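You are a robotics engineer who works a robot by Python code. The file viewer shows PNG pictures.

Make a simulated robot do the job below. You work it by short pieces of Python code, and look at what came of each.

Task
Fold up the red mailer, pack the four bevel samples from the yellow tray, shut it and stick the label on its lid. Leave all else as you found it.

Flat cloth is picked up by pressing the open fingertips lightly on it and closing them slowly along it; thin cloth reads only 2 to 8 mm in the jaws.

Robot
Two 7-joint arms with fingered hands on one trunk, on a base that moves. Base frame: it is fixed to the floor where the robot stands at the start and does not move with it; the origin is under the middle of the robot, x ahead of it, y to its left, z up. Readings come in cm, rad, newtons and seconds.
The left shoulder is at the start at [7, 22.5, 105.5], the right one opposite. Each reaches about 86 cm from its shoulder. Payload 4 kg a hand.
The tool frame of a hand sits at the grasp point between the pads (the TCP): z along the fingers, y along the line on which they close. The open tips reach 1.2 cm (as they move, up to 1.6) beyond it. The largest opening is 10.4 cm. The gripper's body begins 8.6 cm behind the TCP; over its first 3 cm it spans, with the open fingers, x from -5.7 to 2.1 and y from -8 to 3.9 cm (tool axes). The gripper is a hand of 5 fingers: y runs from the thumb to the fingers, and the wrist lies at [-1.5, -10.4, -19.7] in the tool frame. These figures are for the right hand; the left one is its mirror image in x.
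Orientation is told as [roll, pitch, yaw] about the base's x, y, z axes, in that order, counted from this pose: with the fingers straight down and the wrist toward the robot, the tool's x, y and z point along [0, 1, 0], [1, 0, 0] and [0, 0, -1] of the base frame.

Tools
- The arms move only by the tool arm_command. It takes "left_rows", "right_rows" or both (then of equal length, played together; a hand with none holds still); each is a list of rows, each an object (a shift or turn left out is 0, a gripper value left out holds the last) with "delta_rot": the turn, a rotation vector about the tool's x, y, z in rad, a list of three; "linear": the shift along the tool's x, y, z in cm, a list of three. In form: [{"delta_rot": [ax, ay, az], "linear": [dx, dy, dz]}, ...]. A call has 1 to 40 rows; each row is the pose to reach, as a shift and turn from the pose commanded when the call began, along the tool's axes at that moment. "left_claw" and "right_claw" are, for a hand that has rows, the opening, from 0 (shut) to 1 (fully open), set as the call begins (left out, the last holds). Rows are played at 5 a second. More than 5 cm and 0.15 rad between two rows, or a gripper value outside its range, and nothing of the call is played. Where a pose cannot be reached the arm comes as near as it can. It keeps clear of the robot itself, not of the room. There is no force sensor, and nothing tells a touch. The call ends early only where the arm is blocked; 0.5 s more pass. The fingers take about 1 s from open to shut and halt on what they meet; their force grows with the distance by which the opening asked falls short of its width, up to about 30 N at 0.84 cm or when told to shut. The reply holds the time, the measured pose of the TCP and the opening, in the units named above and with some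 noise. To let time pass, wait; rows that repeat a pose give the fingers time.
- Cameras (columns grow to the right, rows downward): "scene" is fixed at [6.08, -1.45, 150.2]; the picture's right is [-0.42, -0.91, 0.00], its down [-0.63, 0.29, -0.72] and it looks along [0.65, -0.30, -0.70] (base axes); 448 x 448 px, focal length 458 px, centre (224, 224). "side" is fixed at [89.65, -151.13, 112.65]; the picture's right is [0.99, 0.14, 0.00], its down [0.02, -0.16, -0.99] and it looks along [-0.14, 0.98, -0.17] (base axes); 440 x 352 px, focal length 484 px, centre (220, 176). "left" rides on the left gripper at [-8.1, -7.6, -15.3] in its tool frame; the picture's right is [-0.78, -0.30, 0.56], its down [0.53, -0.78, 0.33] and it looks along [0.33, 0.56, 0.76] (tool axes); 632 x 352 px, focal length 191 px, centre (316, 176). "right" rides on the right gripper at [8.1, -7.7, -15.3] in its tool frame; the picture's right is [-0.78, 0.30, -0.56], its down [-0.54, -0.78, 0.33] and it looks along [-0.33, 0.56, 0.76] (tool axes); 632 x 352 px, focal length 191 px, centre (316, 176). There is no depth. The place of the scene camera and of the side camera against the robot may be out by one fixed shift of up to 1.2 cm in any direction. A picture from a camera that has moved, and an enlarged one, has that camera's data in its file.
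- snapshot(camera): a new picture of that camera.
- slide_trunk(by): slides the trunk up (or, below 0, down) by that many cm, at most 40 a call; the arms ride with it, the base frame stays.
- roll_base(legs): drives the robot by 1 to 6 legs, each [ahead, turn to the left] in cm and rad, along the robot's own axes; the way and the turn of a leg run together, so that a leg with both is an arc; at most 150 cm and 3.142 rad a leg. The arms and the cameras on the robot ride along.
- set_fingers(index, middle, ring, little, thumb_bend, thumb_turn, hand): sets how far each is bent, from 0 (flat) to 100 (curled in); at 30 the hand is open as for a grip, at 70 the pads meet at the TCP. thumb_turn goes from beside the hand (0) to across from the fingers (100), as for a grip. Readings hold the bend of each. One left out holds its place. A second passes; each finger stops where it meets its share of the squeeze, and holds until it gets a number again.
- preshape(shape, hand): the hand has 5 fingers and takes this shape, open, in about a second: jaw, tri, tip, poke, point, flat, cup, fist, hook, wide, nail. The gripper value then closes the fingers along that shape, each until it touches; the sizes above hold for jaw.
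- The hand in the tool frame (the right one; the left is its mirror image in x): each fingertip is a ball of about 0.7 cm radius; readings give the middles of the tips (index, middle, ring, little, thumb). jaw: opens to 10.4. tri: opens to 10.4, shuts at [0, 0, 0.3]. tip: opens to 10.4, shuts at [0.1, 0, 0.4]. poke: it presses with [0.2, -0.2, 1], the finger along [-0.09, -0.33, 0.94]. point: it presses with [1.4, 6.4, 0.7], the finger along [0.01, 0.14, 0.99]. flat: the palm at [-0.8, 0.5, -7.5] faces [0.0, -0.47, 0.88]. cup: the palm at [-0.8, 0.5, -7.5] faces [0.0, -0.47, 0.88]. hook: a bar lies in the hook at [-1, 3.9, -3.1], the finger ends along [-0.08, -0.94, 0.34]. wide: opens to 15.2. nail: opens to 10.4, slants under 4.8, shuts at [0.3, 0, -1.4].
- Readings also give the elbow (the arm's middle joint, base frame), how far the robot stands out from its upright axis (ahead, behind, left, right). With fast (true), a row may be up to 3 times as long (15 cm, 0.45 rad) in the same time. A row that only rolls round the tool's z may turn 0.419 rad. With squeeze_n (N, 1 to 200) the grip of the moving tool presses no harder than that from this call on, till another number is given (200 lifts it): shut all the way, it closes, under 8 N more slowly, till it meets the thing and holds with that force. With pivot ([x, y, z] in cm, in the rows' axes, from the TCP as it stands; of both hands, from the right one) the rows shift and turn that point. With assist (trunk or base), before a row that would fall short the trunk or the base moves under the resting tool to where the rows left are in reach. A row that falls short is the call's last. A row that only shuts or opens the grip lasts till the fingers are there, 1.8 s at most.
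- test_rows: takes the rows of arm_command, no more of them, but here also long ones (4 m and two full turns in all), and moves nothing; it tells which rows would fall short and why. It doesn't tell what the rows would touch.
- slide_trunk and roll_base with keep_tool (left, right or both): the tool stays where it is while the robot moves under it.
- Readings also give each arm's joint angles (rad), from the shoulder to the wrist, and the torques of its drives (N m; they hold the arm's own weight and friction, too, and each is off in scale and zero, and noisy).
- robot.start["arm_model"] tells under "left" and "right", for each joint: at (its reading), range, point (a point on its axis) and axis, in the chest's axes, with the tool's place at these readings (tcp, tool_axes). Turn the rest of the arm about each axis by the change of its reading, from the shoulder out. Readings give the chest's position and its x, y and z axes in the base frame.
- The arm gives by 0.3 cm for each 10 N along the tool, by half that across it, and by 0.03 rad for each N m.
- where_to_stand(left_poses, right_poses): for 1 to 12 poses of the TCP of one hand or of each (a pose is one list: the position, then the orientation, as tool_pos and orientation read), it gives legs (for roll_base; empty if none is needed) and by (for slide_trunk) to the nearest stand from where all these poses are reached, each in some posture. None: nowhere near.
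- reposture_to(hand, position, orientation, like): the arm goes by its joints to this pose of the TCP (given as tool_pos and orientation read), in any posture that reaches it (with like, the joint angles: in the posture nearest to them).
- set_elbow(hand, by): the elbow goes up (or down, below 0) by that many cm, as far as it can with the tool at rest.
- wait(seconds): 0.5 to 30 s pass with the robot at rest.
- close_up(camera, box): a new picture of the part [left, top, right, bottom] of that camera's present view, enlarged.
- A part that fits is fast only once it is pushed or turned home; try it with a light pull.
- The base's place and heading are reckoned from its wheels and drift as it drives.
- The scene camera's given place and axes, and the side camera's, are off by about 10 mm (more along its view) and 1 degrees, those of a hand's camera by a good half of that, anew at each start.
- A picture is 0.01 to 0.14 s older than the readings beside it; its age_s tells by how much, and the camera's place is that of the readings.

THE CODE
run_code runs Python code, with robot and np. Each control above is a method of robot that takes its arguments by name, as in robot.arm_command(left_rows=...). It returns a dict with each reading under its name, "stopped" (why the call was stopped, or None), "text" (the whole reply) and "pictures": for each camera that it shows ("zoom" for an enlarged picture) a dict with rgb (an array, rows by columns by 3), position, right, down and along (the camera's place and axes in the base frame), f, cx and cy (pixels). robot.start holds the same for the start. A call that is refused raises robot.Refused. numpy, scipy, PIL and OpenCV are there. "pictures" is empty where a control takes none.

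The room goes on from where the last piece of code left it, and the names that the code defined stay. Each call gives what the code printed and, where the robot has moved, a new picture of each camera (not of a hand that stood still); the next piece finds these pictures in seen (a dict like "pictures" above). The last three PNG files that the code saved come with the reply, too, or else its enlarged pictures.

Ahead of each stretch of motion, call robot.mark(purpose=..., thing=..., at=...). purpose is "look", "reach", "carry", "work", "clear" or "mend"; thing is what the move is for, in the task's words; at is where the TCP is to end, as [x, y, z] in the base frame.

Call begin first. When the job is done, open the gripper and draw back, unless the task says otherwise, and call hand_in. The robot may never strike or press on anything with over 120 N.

Request:
begin()

```text
The code runs in /workdir/runs/start0.
time_s: 0.0
left_tool_pos: [61.05, 2.48, 103.69]
left_orientation: [0.0, 0.0, 0.002]
left_opening: 10.35
left_shape: jaw
left_bend: [30.0, 30.0, 30.0, 30.0, 30.0, 97.0]
left_fingertips: [[-0.64, 5.77, 0.23], [1.13, 5.91, 0.45], [2.77, 6.01, -0.01], [4.38, 5.71, -1.92], [0.04, -5.88, 0.22]]
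left_joint angles: [1.379, 0.033, -0.651, 1.45, 0.489, -2.011, 0.721]
left_joint torques: [17.54, -0.76, 3.86, 2.56, -0.44, 0.66, -0.01]
left_elbow: [39.69, 22.43, 100.79]
right_tool_pos: [43.71, -46.12, 94.72]
right_orientation: [0.001, 0.0, 0.0]
right_opening: 10.34
right_shape: jaw
right_bend: [30.0, 30.0, 30.0, 30.0, 30.0, 97.0]
right_fingertips: [[0.58, 5.88, 0.28], [-1.11, 5.82, 0.43], [-2.74, 5.94, -0.03], [-4.32, 5.66, -1.93], [0.04, -5.91, 0.21]]
right_joint angles: [-0.175, 1.33, 0.663, 2.023, 1.349, -1.491, 0.298]
right_joint torques: [7.16, 15.07, 6.75, 1.35, 0.01, 0.75, -0.05]
right_elbow: [7.36, -54.7, 98.87]
trunk travel left (down, up): [-55.0, 39.0]
robot x, y, heading: [0.14, 0.31, 0.001]
stands out: [68.6, 27.0, 30.8, 61.6]
chest position: [-0.09, -0.06, 105.51]
chest axes: [[1.0, 0.0, -0.0002], [0.0, 1.0, 0.0002], [0.0002, -0.0002, 1.0]]
at 0 s; pictures: scene, right, left, side
```

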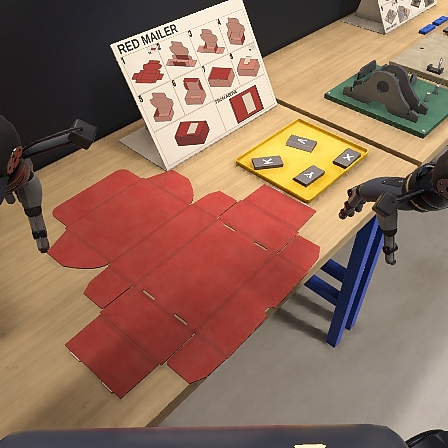

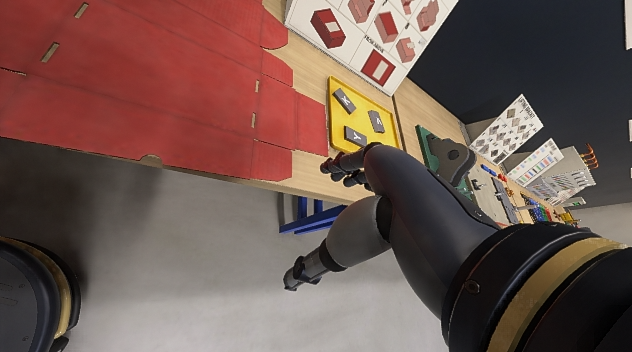

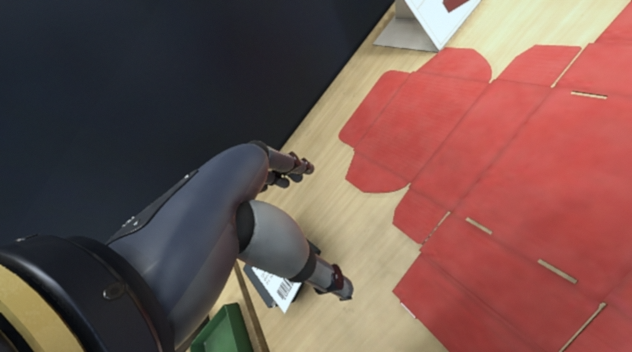

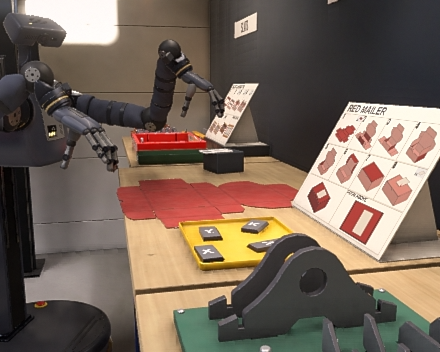

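```python
from PIL import Image
import pickle
print(robot.start.keys())
for k,v in robot.start['pictures'].items():
    print(k,{a:(np.round(b,3).tolist() if a!='rgb' else b.shape) for a,b in v.items()})
print(robot.start['arm_model'])
def sv(r,name):
    p=r['pictures']['zoom']; Image.fromarray(p['rgb']).save(name); return p
z1=sv(robot.close_up(camera='scene',box=[105,0,285,180]),'a.png')
z2=sv(robot.close_up(camera='side',box=[285,95,440,260]),'b.png')
z3=sv(robot.close_up(camera='scene',box=[40,140,330,410]),'c.png')
print(z1['rgb'].shape,z2['rgb'].shape,z3['rgb'].shape)
```

```text
dict_keys(['stopped', 'text', 'time_s', 'left_tool_pos', 'left_orientation', 'left_opening', 'left_shape', 'left_bend', 'left_fingertips', 'left_joint angles', 'left_joint torques', 'left_elbow', 'right_tool_pos', 'right_orientation', 'right_opening', 'right_shape', 'right_bend', 'right_fingertips', 'right_joint angles', 'right_joint torques', 'right_elbow', 'trunk travel left (down, up)', 'robot x, y, heading', 'stands out', 'chest position', 'chest axes', 'pictures', 'arm_model'])
scene {'position': [6.08, -1.45, 150.2], 'right': [-0.415, -0.91, 0.0], 'down': [-0.633, 0.289, -0.719], 'along': [0.654, -0.298, -0.695], 'f': 457.7, 'cx': 224.0, 'cy': 224.0, 'age_s': 0.054, 'rgb': (448, 448, 3)}
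right {'position': [35.95, -37.99, 109.92], 'right': [0.297, -0.777, 0.555], 'down': [-0.777, -0.535, -0.332], 'along': [0.555, -0.332, -0.762], 'f': 191.3, 'cx': 316.0, 'cy': 176.0, 'age_s': 0.046, 'rgb': (352, 632, 3)}
left {'position': [53.49, -5.47, 119.0], 'right': [-0.296, -0.776, -0.557], 'down': [-0.777, 0.534, -0.332], 'along': [0.556, 0.334, -0.761], 'f': 191.3, 'cx': 316.0, 'cy': 176.0, 'age_s': 0.026, 'rgb': (352, 632, 3)}
side {'position': [89.65, -151.13, 112.65], 'right': [0.991, 0.137, 0.0], 'down': [0.023, -0.164, -0.986], 'along': [-0.135, 0.977, -0.166], 'f': 483.6, 'cx': 220.0, 'cy': 176.0, 'age_s': 0.023, 'rgb': (352, 440, 3)}
{'left': {'at': [1.37829, 0.03334, -0.65048, 1.45072, 0.48817, -2.0101, 0.71995], 'range': [[-1.15192, 2.96706], [-0.40143, 2.56563], [-2.56563, 2.56563], [0.03491, 2.51327], [-2.86234, 2.86234], [-2.00713, 2.00713], [-3.00197, 3.00197]], 'point': [[6.98, 15.52, 0.0], [6.98, 22.52, 0.0], [16.7, 22.85, -1.89], [39.7, 22.41, -4.74], [44.47, 16.7, 2.12], [50.54, 4.13, 17.91], [53.85, 4.13, 13.51]], 'axis': [[0.0, -1.0, 0.0002], [0.1911, 0.0002, 0.9816], [-0.981, -0.0333, 0.191], [-0.0896, -0.7955, -0.5993], [-0.2882, 0.5967, -0.7489], [-0.5264, -0.7521, -0.3966], [-0.6014, -0.0004, 0.7989]], 'slides': [False, False, False, False, False, False, False], 'tcp': [60.98, 2.63, -1.82], 'tool_axes': [[-0.0006, 1.0, 0.0001], [1.0, 0.0006, -0.0005], [-0.0005, 0.0001, -1.0]]}, 'right': {'at': [-0.17506, 1.33081, 0.66375, 2.02319, 1.34966, -1.48999, 0.29775], 'range': [[-1.15192, 2.96706], [-0.40143, 2.56563], [-2.56563, 2.56563], [0.03491, 2.51327], [-2.86234, 2.86234], [-2.00713, 2.00713], [-3.00197, 3.00197]], 'point': [[6.98, -15.48, 0.01], [6.98, -22.48, 0.01], [6.57, -32.1, -2.3], [7.38, -54.83, -6.8], [16.1, -53.8, -1.78], [33.16, -47.62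, 8.95], [36.47, -47.62, 4.56]], 'axis': [[0.0, -1.0, 0.0002], [-0.9848, 0.0, 0.1739], [-0.0413, -0.9714, -0.2339], [-0.4737, -0.1871, 0.8606], [0.8093, 0.293, 0.5091], [0.235, -0.9558, 0.1765], [0.602, 0.0005, -0.7985]], 'slides': [False, False, False, False, False, False, False], 'tcp': [43.61, -46.11, -10.77], 'tool_axes': [[-0.0007, 1.0, 0.0001], [1.0, 0.0007, 0.0002], [0.0002, 0.0001, -1.0]]}}
(448, 448, 3) (352, 440, 3) (448, 448, 3)
at 0 s; pictures: a.png, b.png, c.png
```

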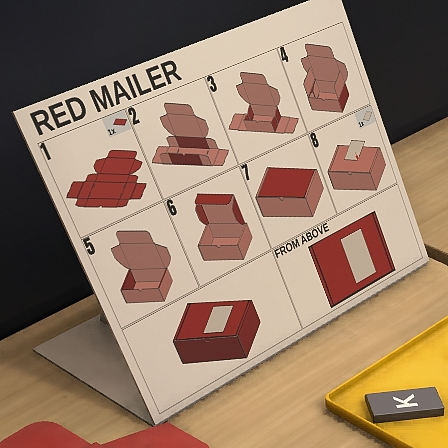

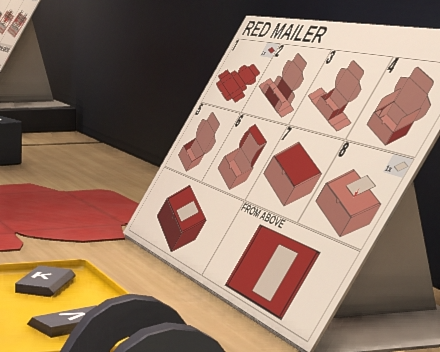

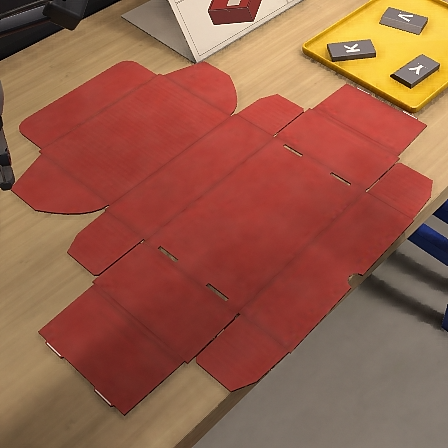

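```python
def zoom(cam,box,name=None,scale=2):
    r=robot.close_up(camera=cam,box=box); p=r['pictures']['zoom']
    if name:
        im=Image.fromarray(p['rgb']); im=im.resize((int(im.width*scale),int(im.height*scale)),Image.LANCZOS); im.save(name)
    return p
zoom('scene',[125,25,205,105],'a.png')
zoom('scene',[185,8,265,88],'b.png')
zoom('scene',[140,65,220,145],'c.png')
```

```text
at 0 s; pictures: a.png, b.png, c.png
```

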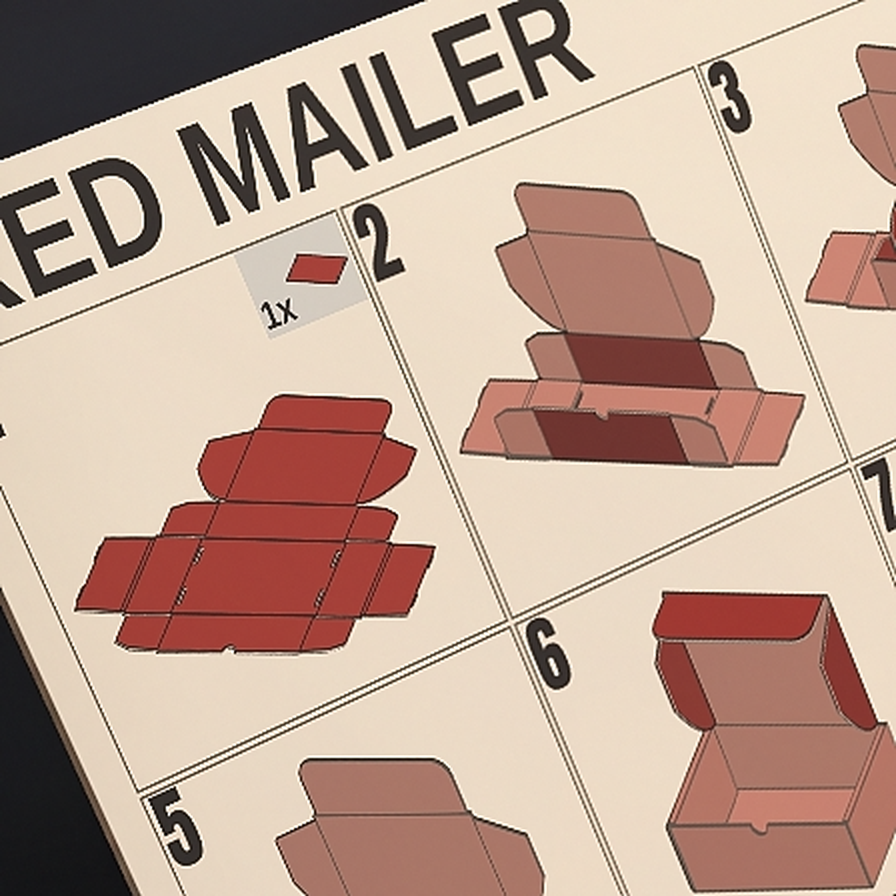

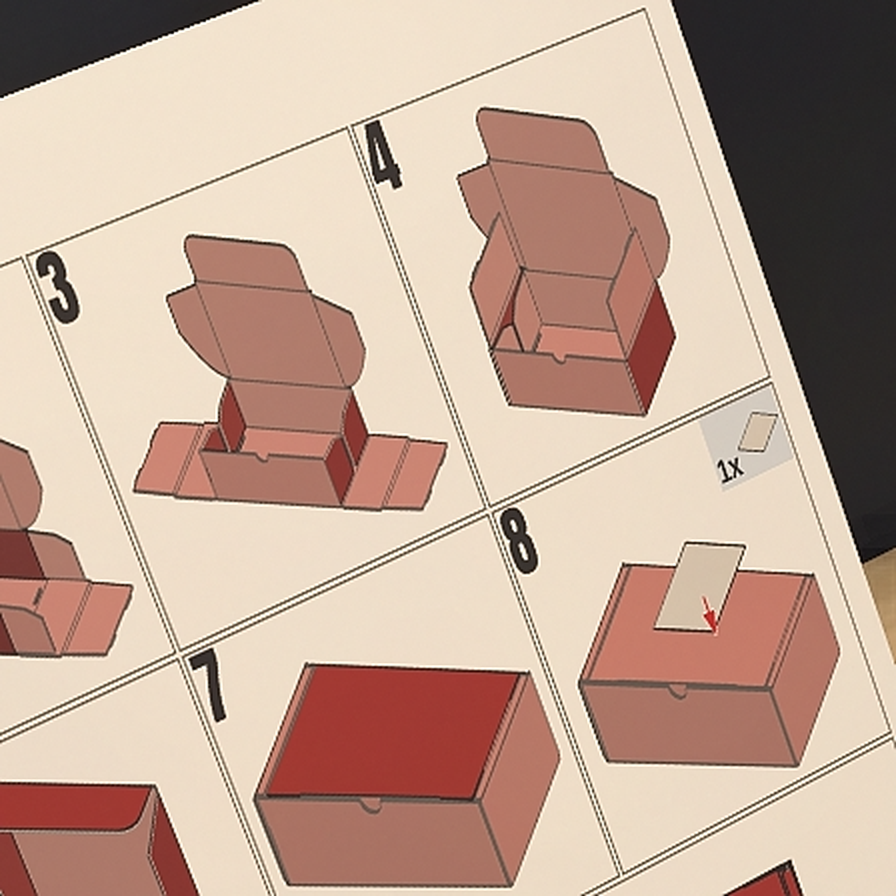

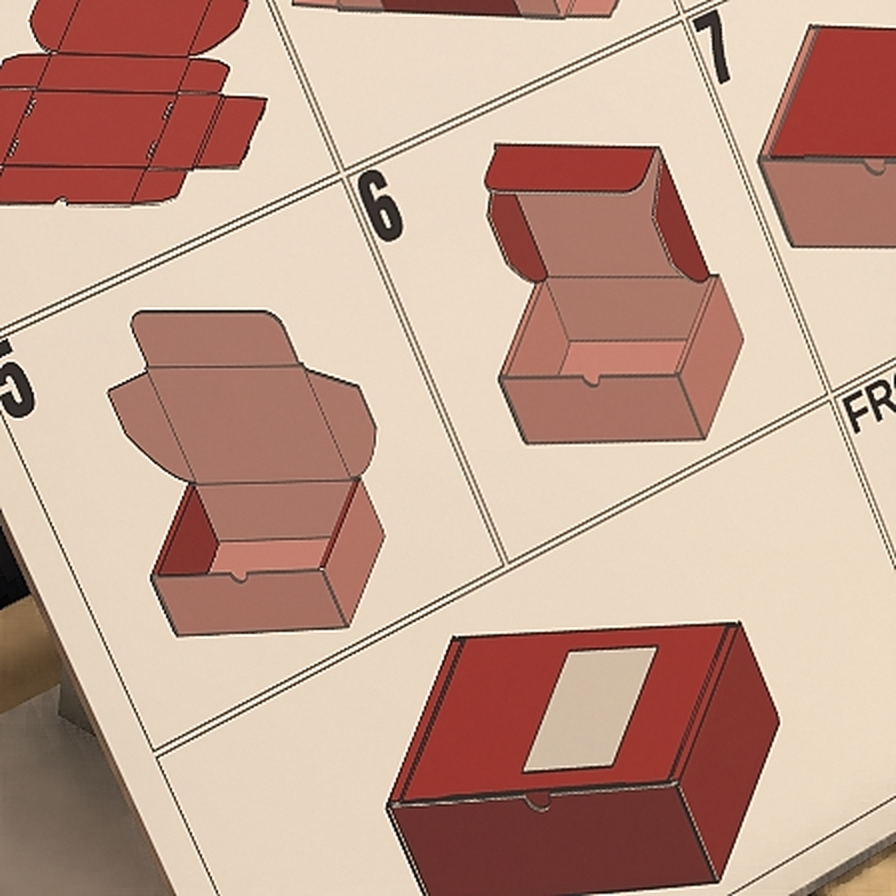

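```python
zoom('scene',[200,65,285,150],'a.png')
zoom('left',[205,215,385,335],'b.png',1.5)
zoom('side',[180,120,280,200],'c.png')
```

```text
at 0 s; pictures: a.png, b.png, c.png
```

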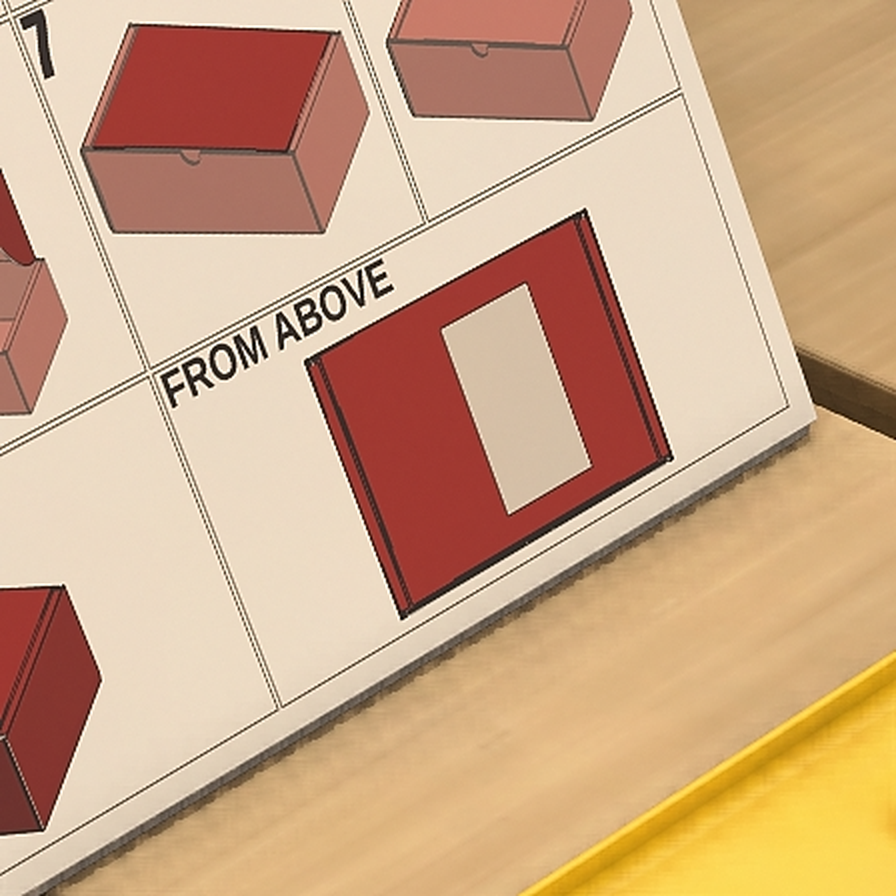

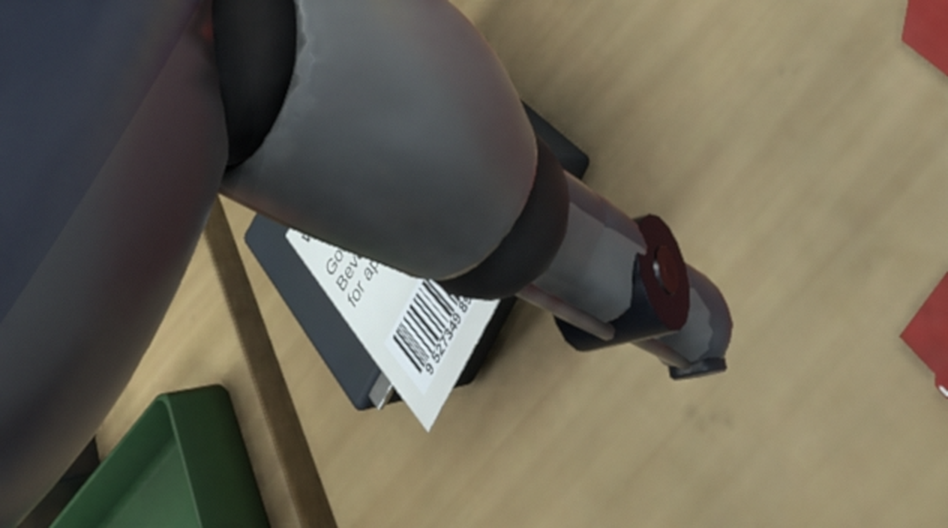

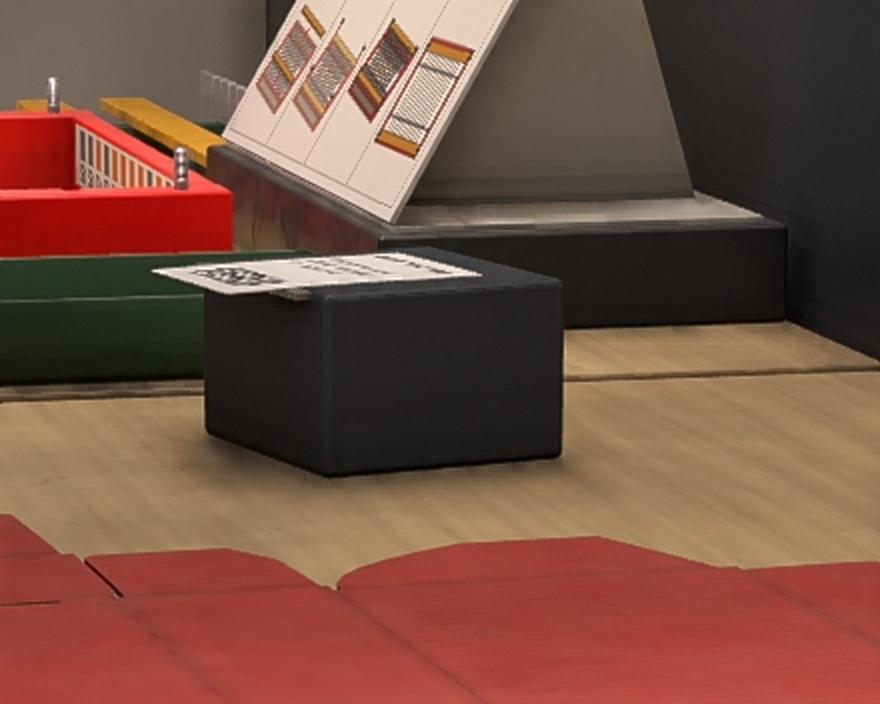

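```python
zoom('scene',[230,100,375,245],'a.png')
zoom('side',[100,165,320,285],'b.png')
zoom('right',[0,0,420,234],'c.png')
```

```text
at 0 s; pictures: a.png, b.png, c.png
```

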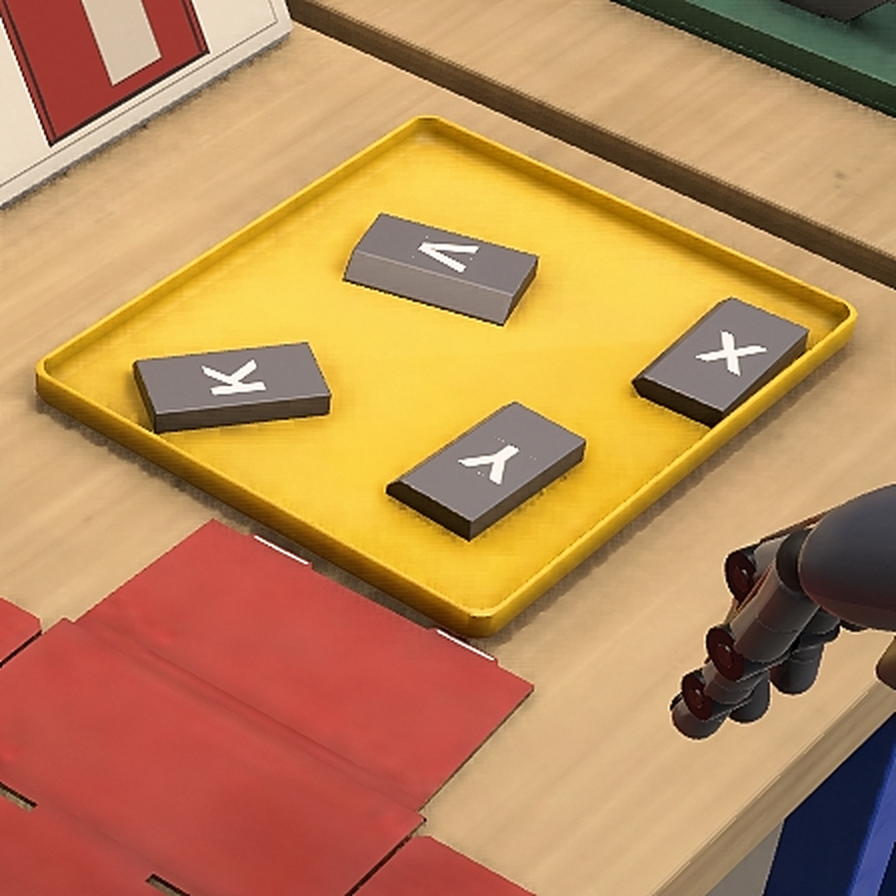

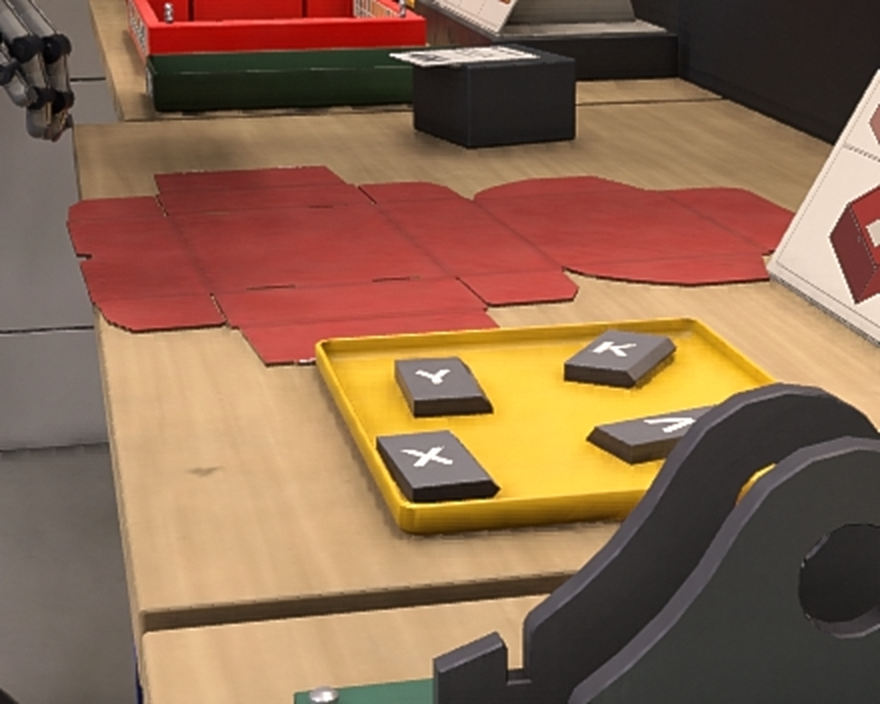

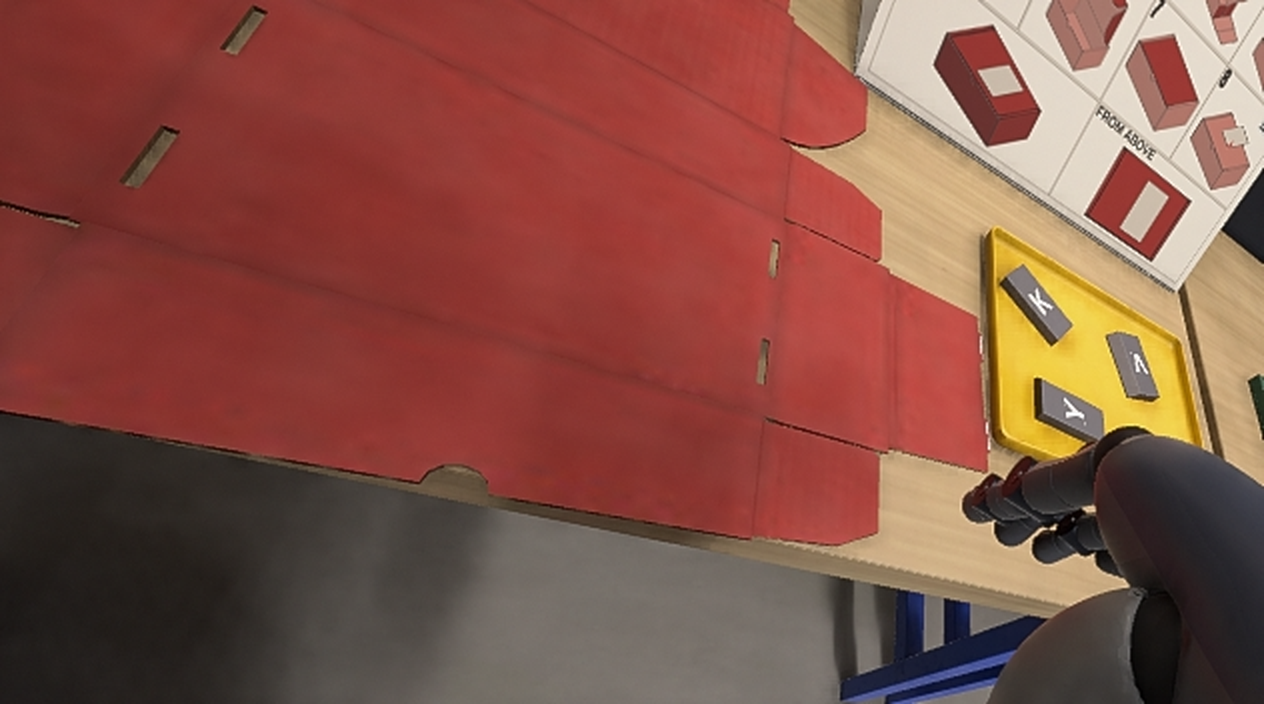

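```python
import cv2
from scipy.optimize import least_squares
from scipy.spatial.transform import Rotation as Rot
def ray(p,u,v):
    d=np.array(p['along'])+np.array(p['right'])*(u-p['cx'])/p['f']+np.array(p['down'])*(v-p['cy'])/p['f']
    return np.array(p['position'],float),d/np.linalg.norm(d)
def onz(p,u,v,z):
    o,d=ray(p,u,v); return o+d*(z-o[2])/d[2]
def proj(p,X):
    X=np.asarray(X,float)-np.array(p['position']); a=X@np.array(p['along'])
    return np.stack([p['cx']+p['f']*(X@np.array(p['right']))/a,p['cy']+p['f']*(X@np.array(p['down']))/a],-1)
def tri(*obs):
    A=np.zeros((3,3));b=np.zeros(3)
    for p,u,v in obs:
        o,d=ray(p,u,v); M=np.eye(3)-np.outer(d,d); A+=M;b+=M@o
    X=np.linalg.solve(A,b)
    return X,[round(float(np.linalg.norm(np.cross(X-ray(p,u,v)[0],ray(p,u,v)[1]))),2) for p,u,v in obs]
SIZE={'scene':(448,448),'side':(440,352),'left':(632,352),'right':(632,352)}
def mosaic(cam,n=3):
    W,H=SIZE[cam]; out=None; base=robot.snapshot(camera=cam)['pictures'][cam]
    big=np.zeros((H*n,W*n,3),np.uint8)
    for i in range(n):
        for j in range(n):
            p=robot.close_up(camera=cam,box=[W*j/n,H*i/n,W*(j+1)/n,H*(i+1)/n])['pictures']['zoom']
            s=p['f']/base['f']
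            M=np.array([[n/s,0,n*(base['cx']-p['cx']/s)+0.5*n/s-0.5],[0,n/s,n*(base['cy']-p['cy']/s)+0.5*n/s-0.5]])
            w=cv2.warpAffine(p['rgb'],M,(W*n,H*n),flags=cv2.INTER_LINEAR,borderMode=cv2.BORDER_REPLICATE)
            big[i*H:(i+1)*H,j*W:(j+1)*W]=w[i*H:(i+1)*H,j*W:(j+1)*W]
    q=dict(base); q['rgb']=big; q['f']=base['f']*n; q['cx']=base['cx']*n; q['cy']=base['cy']*n
    return q
p=robot.close_up(camera='scene',box=[230,100,375,245])['pictures']['zoom']
print({k:v for k,v in p.items() if k!='rgb'})
M0={c:mosaic(c,3) for c in SIZE}
print(robot.snapshot(camera='scene')['time_s'])
Image.fromarray(M0['scene']['rgb']).save('a.png')
Image.fromarray(M0['left']['rgb']).save('b.png')
Image.fromarray(M0['side']['rgb']).save('c.png')
```

```text
{'position': array([  6.08,  -1.45, 150.2 ]), 'right': array([-0.4153, -0.9097,  0.    ]), 'down': array([-0.6326,  0.2888, -0.7187]), 'along': array([ 0.6538, -0.2985, -0.6954]), 'f': 1414.1, 'cx': -18.5, 'cy': 383.1, 'age_s': 0.054}
Traceback (most recent call last):
  File "code5", line 35, in <module>
    print(robot.snapshot(camera='scene')['time_s'])
          ~~~~~~~~~~~~~~~~~~~~~~~~~~~~~~^^^^^^^^^^
KeyError: 'time_s'
at 0 s; pictures: 052_zoom.png, 053_zoom.png, 054_zoom.png
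```

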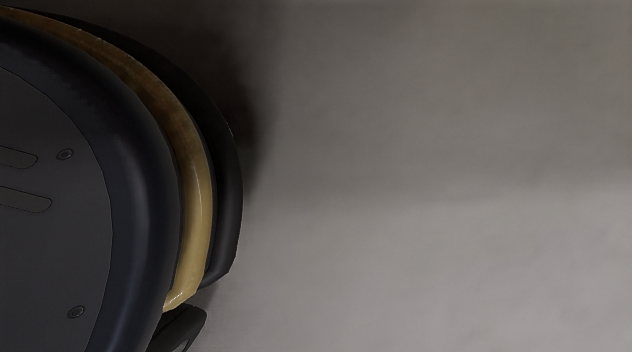

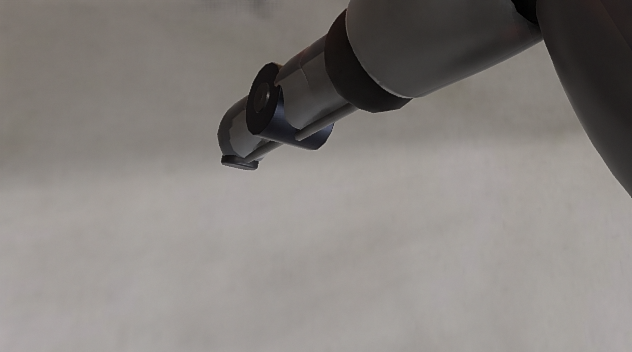

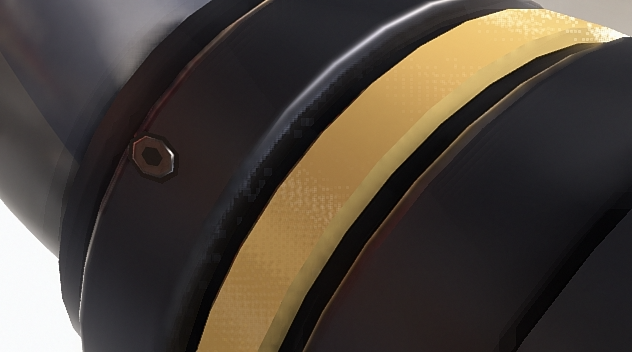

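```python
Image.fromarray(M0['scene']['rgb']).save('a.png')
Image.fromarray(M0['left']['rgb']).save('b.png')
Image.fromarray(M0['side']['rgb']).save('c.png')
```

```text
at 0 s; pictures: a.png, b.png, c.png
```

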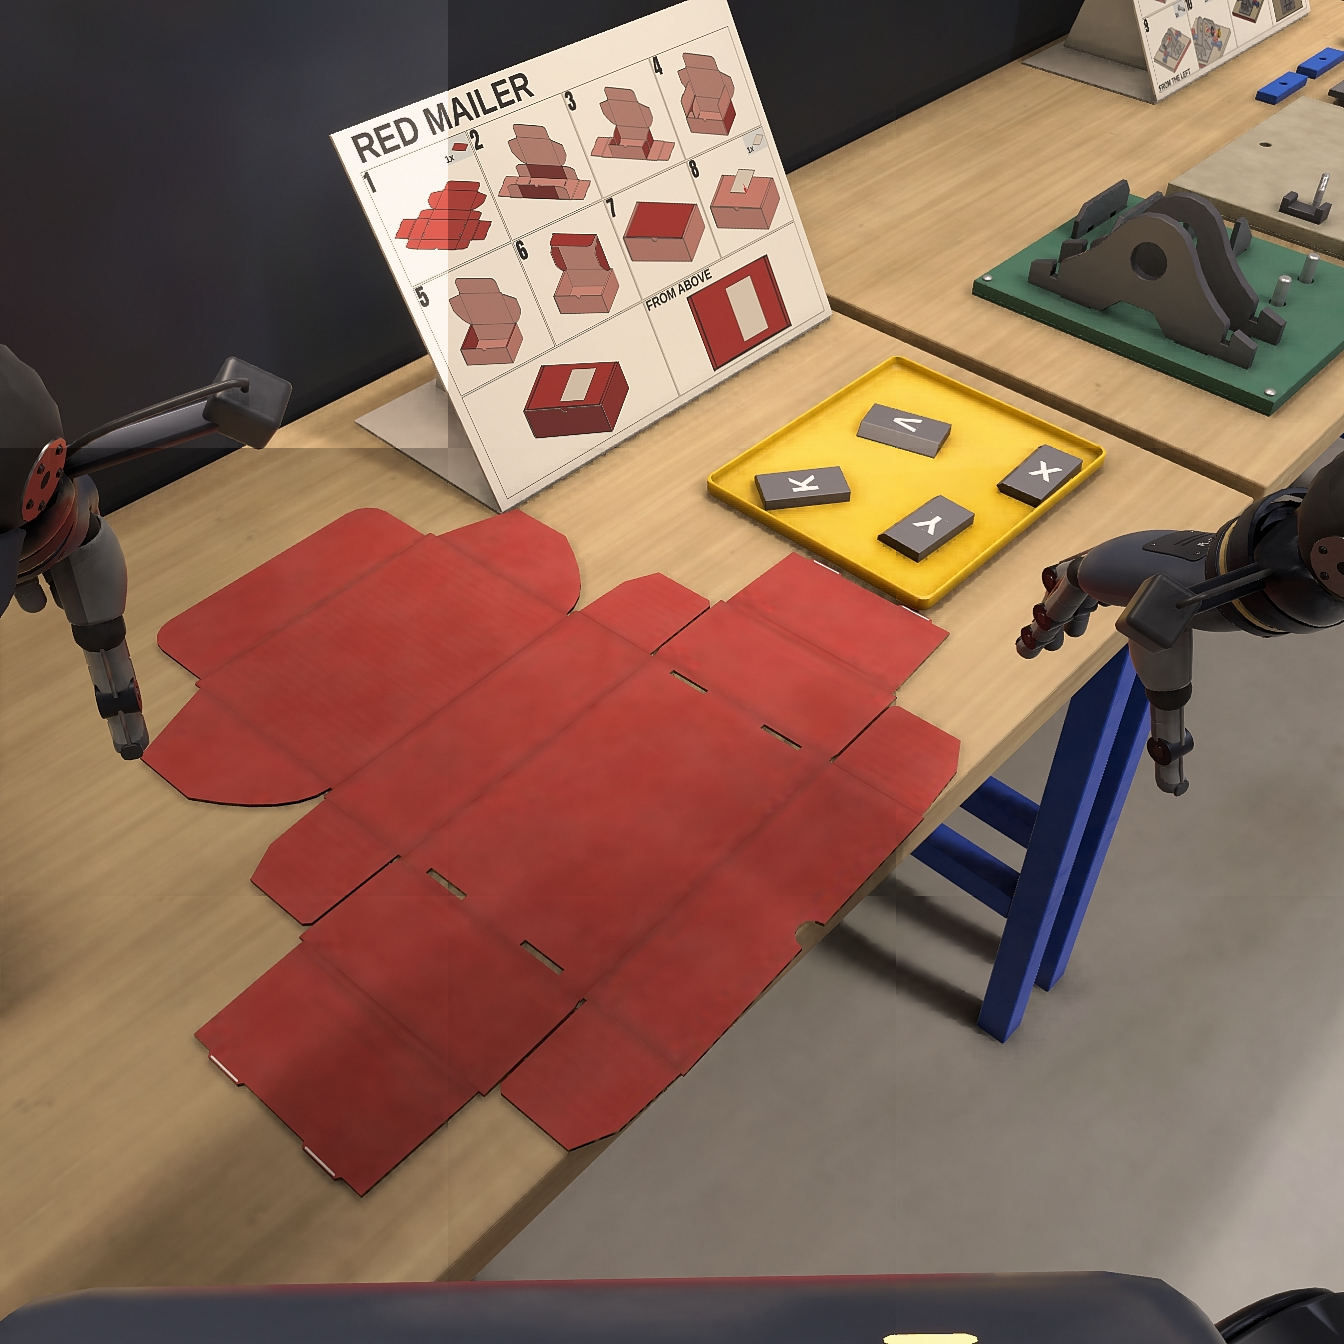

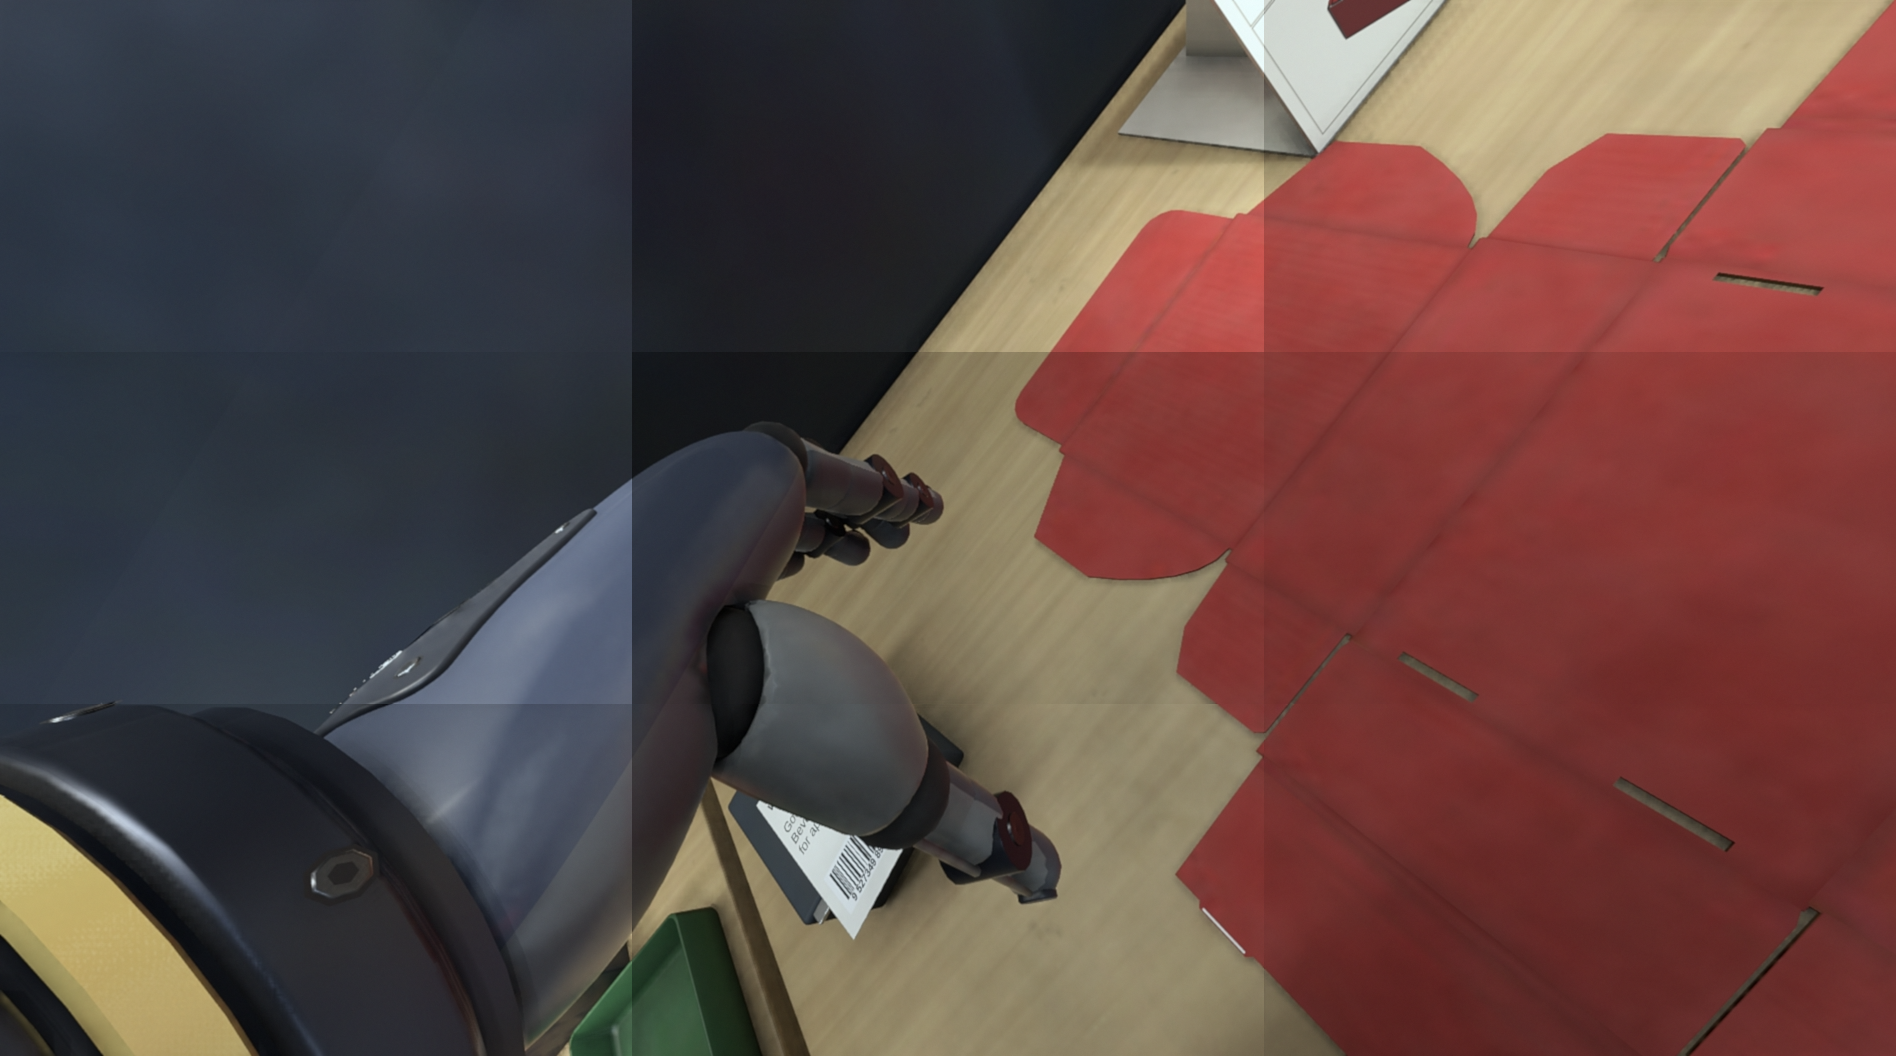

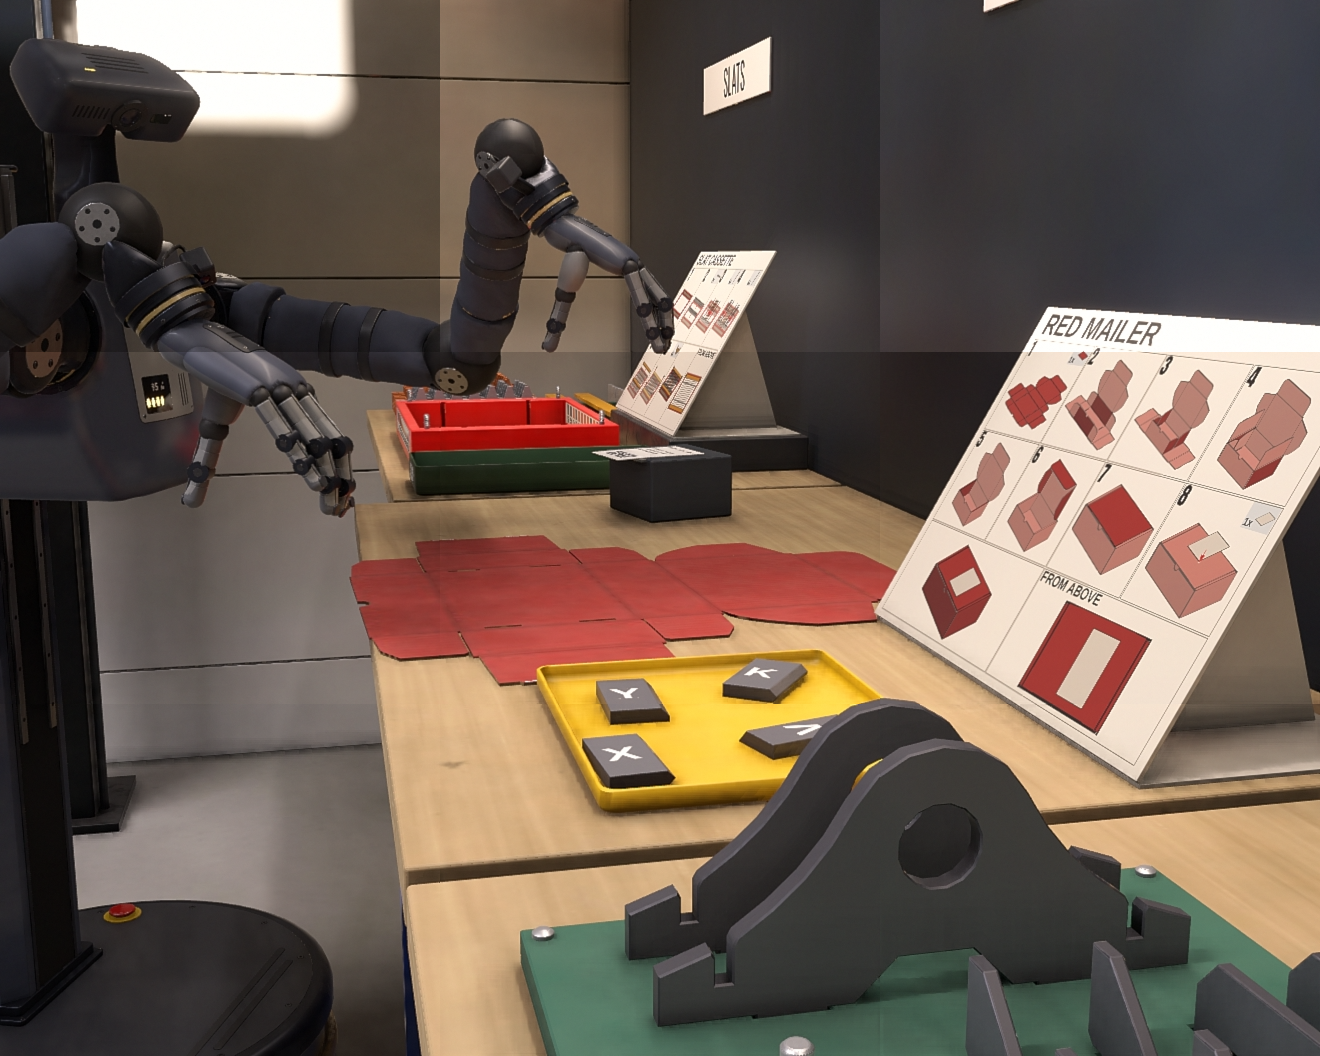

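```python
Image.fromarray(M0['right']['rgb']).save('a.png')
S,L,D,R=M0['scene'],M0['left'],M0['side'],M0['right']
print(tri((S,654,654),(L,1659,260)))
print(tri((S,398,857),(L,1348,636)))
print(tri((S,583,1001),(L,1812,911)))
print(tri((S,195,1035),(L,1176,874),(D,546,535)))
print(tri((S,251,881),(L,1177,671)))
print(tri((S,659,573),(L,1607,134),(D,729,636)))
print(tri((S,949,633),(D,500,685)))
print(tri((S,361,1196),(D,416,541)))
print(tri((S,503,511),(L,1320,154),(D,875,616)))
```

```text
(array([ 67.59055966, -27.94587451,  86.55115458]), [0.46, 0.46])
(array([59.05980058, -8.0875673 , 85.78871515]), [0.29, 0.29])
(array([ 45.86578715, -14.32144722,  84.99048435]), [0.07, 0.07])
(array([53.60196229,  5.35190791, 84.42996982]), [0.58, 1.18, 1.58])
(array([6.13713677e+01, 4.57454453e-02, 8.50278779e+01]), [0.49, 0.49])
(array([ 78.17855802, -33.70583719,  83.38983378]), [0.65, 1.67, 1.07])
(array([ 63.90457558, -49.88541109,  83.51109073]), [0.22, 0.22])
(array([4.11331151e+01, 2.43970572e-03, 8.45291035e+01]), [0.71, 0.71])
(array([ 90.31068755, -25.87128922,  83.31227855]), [0.8, 1.93, 1.2])
at 0 s; pictures: a.png
```

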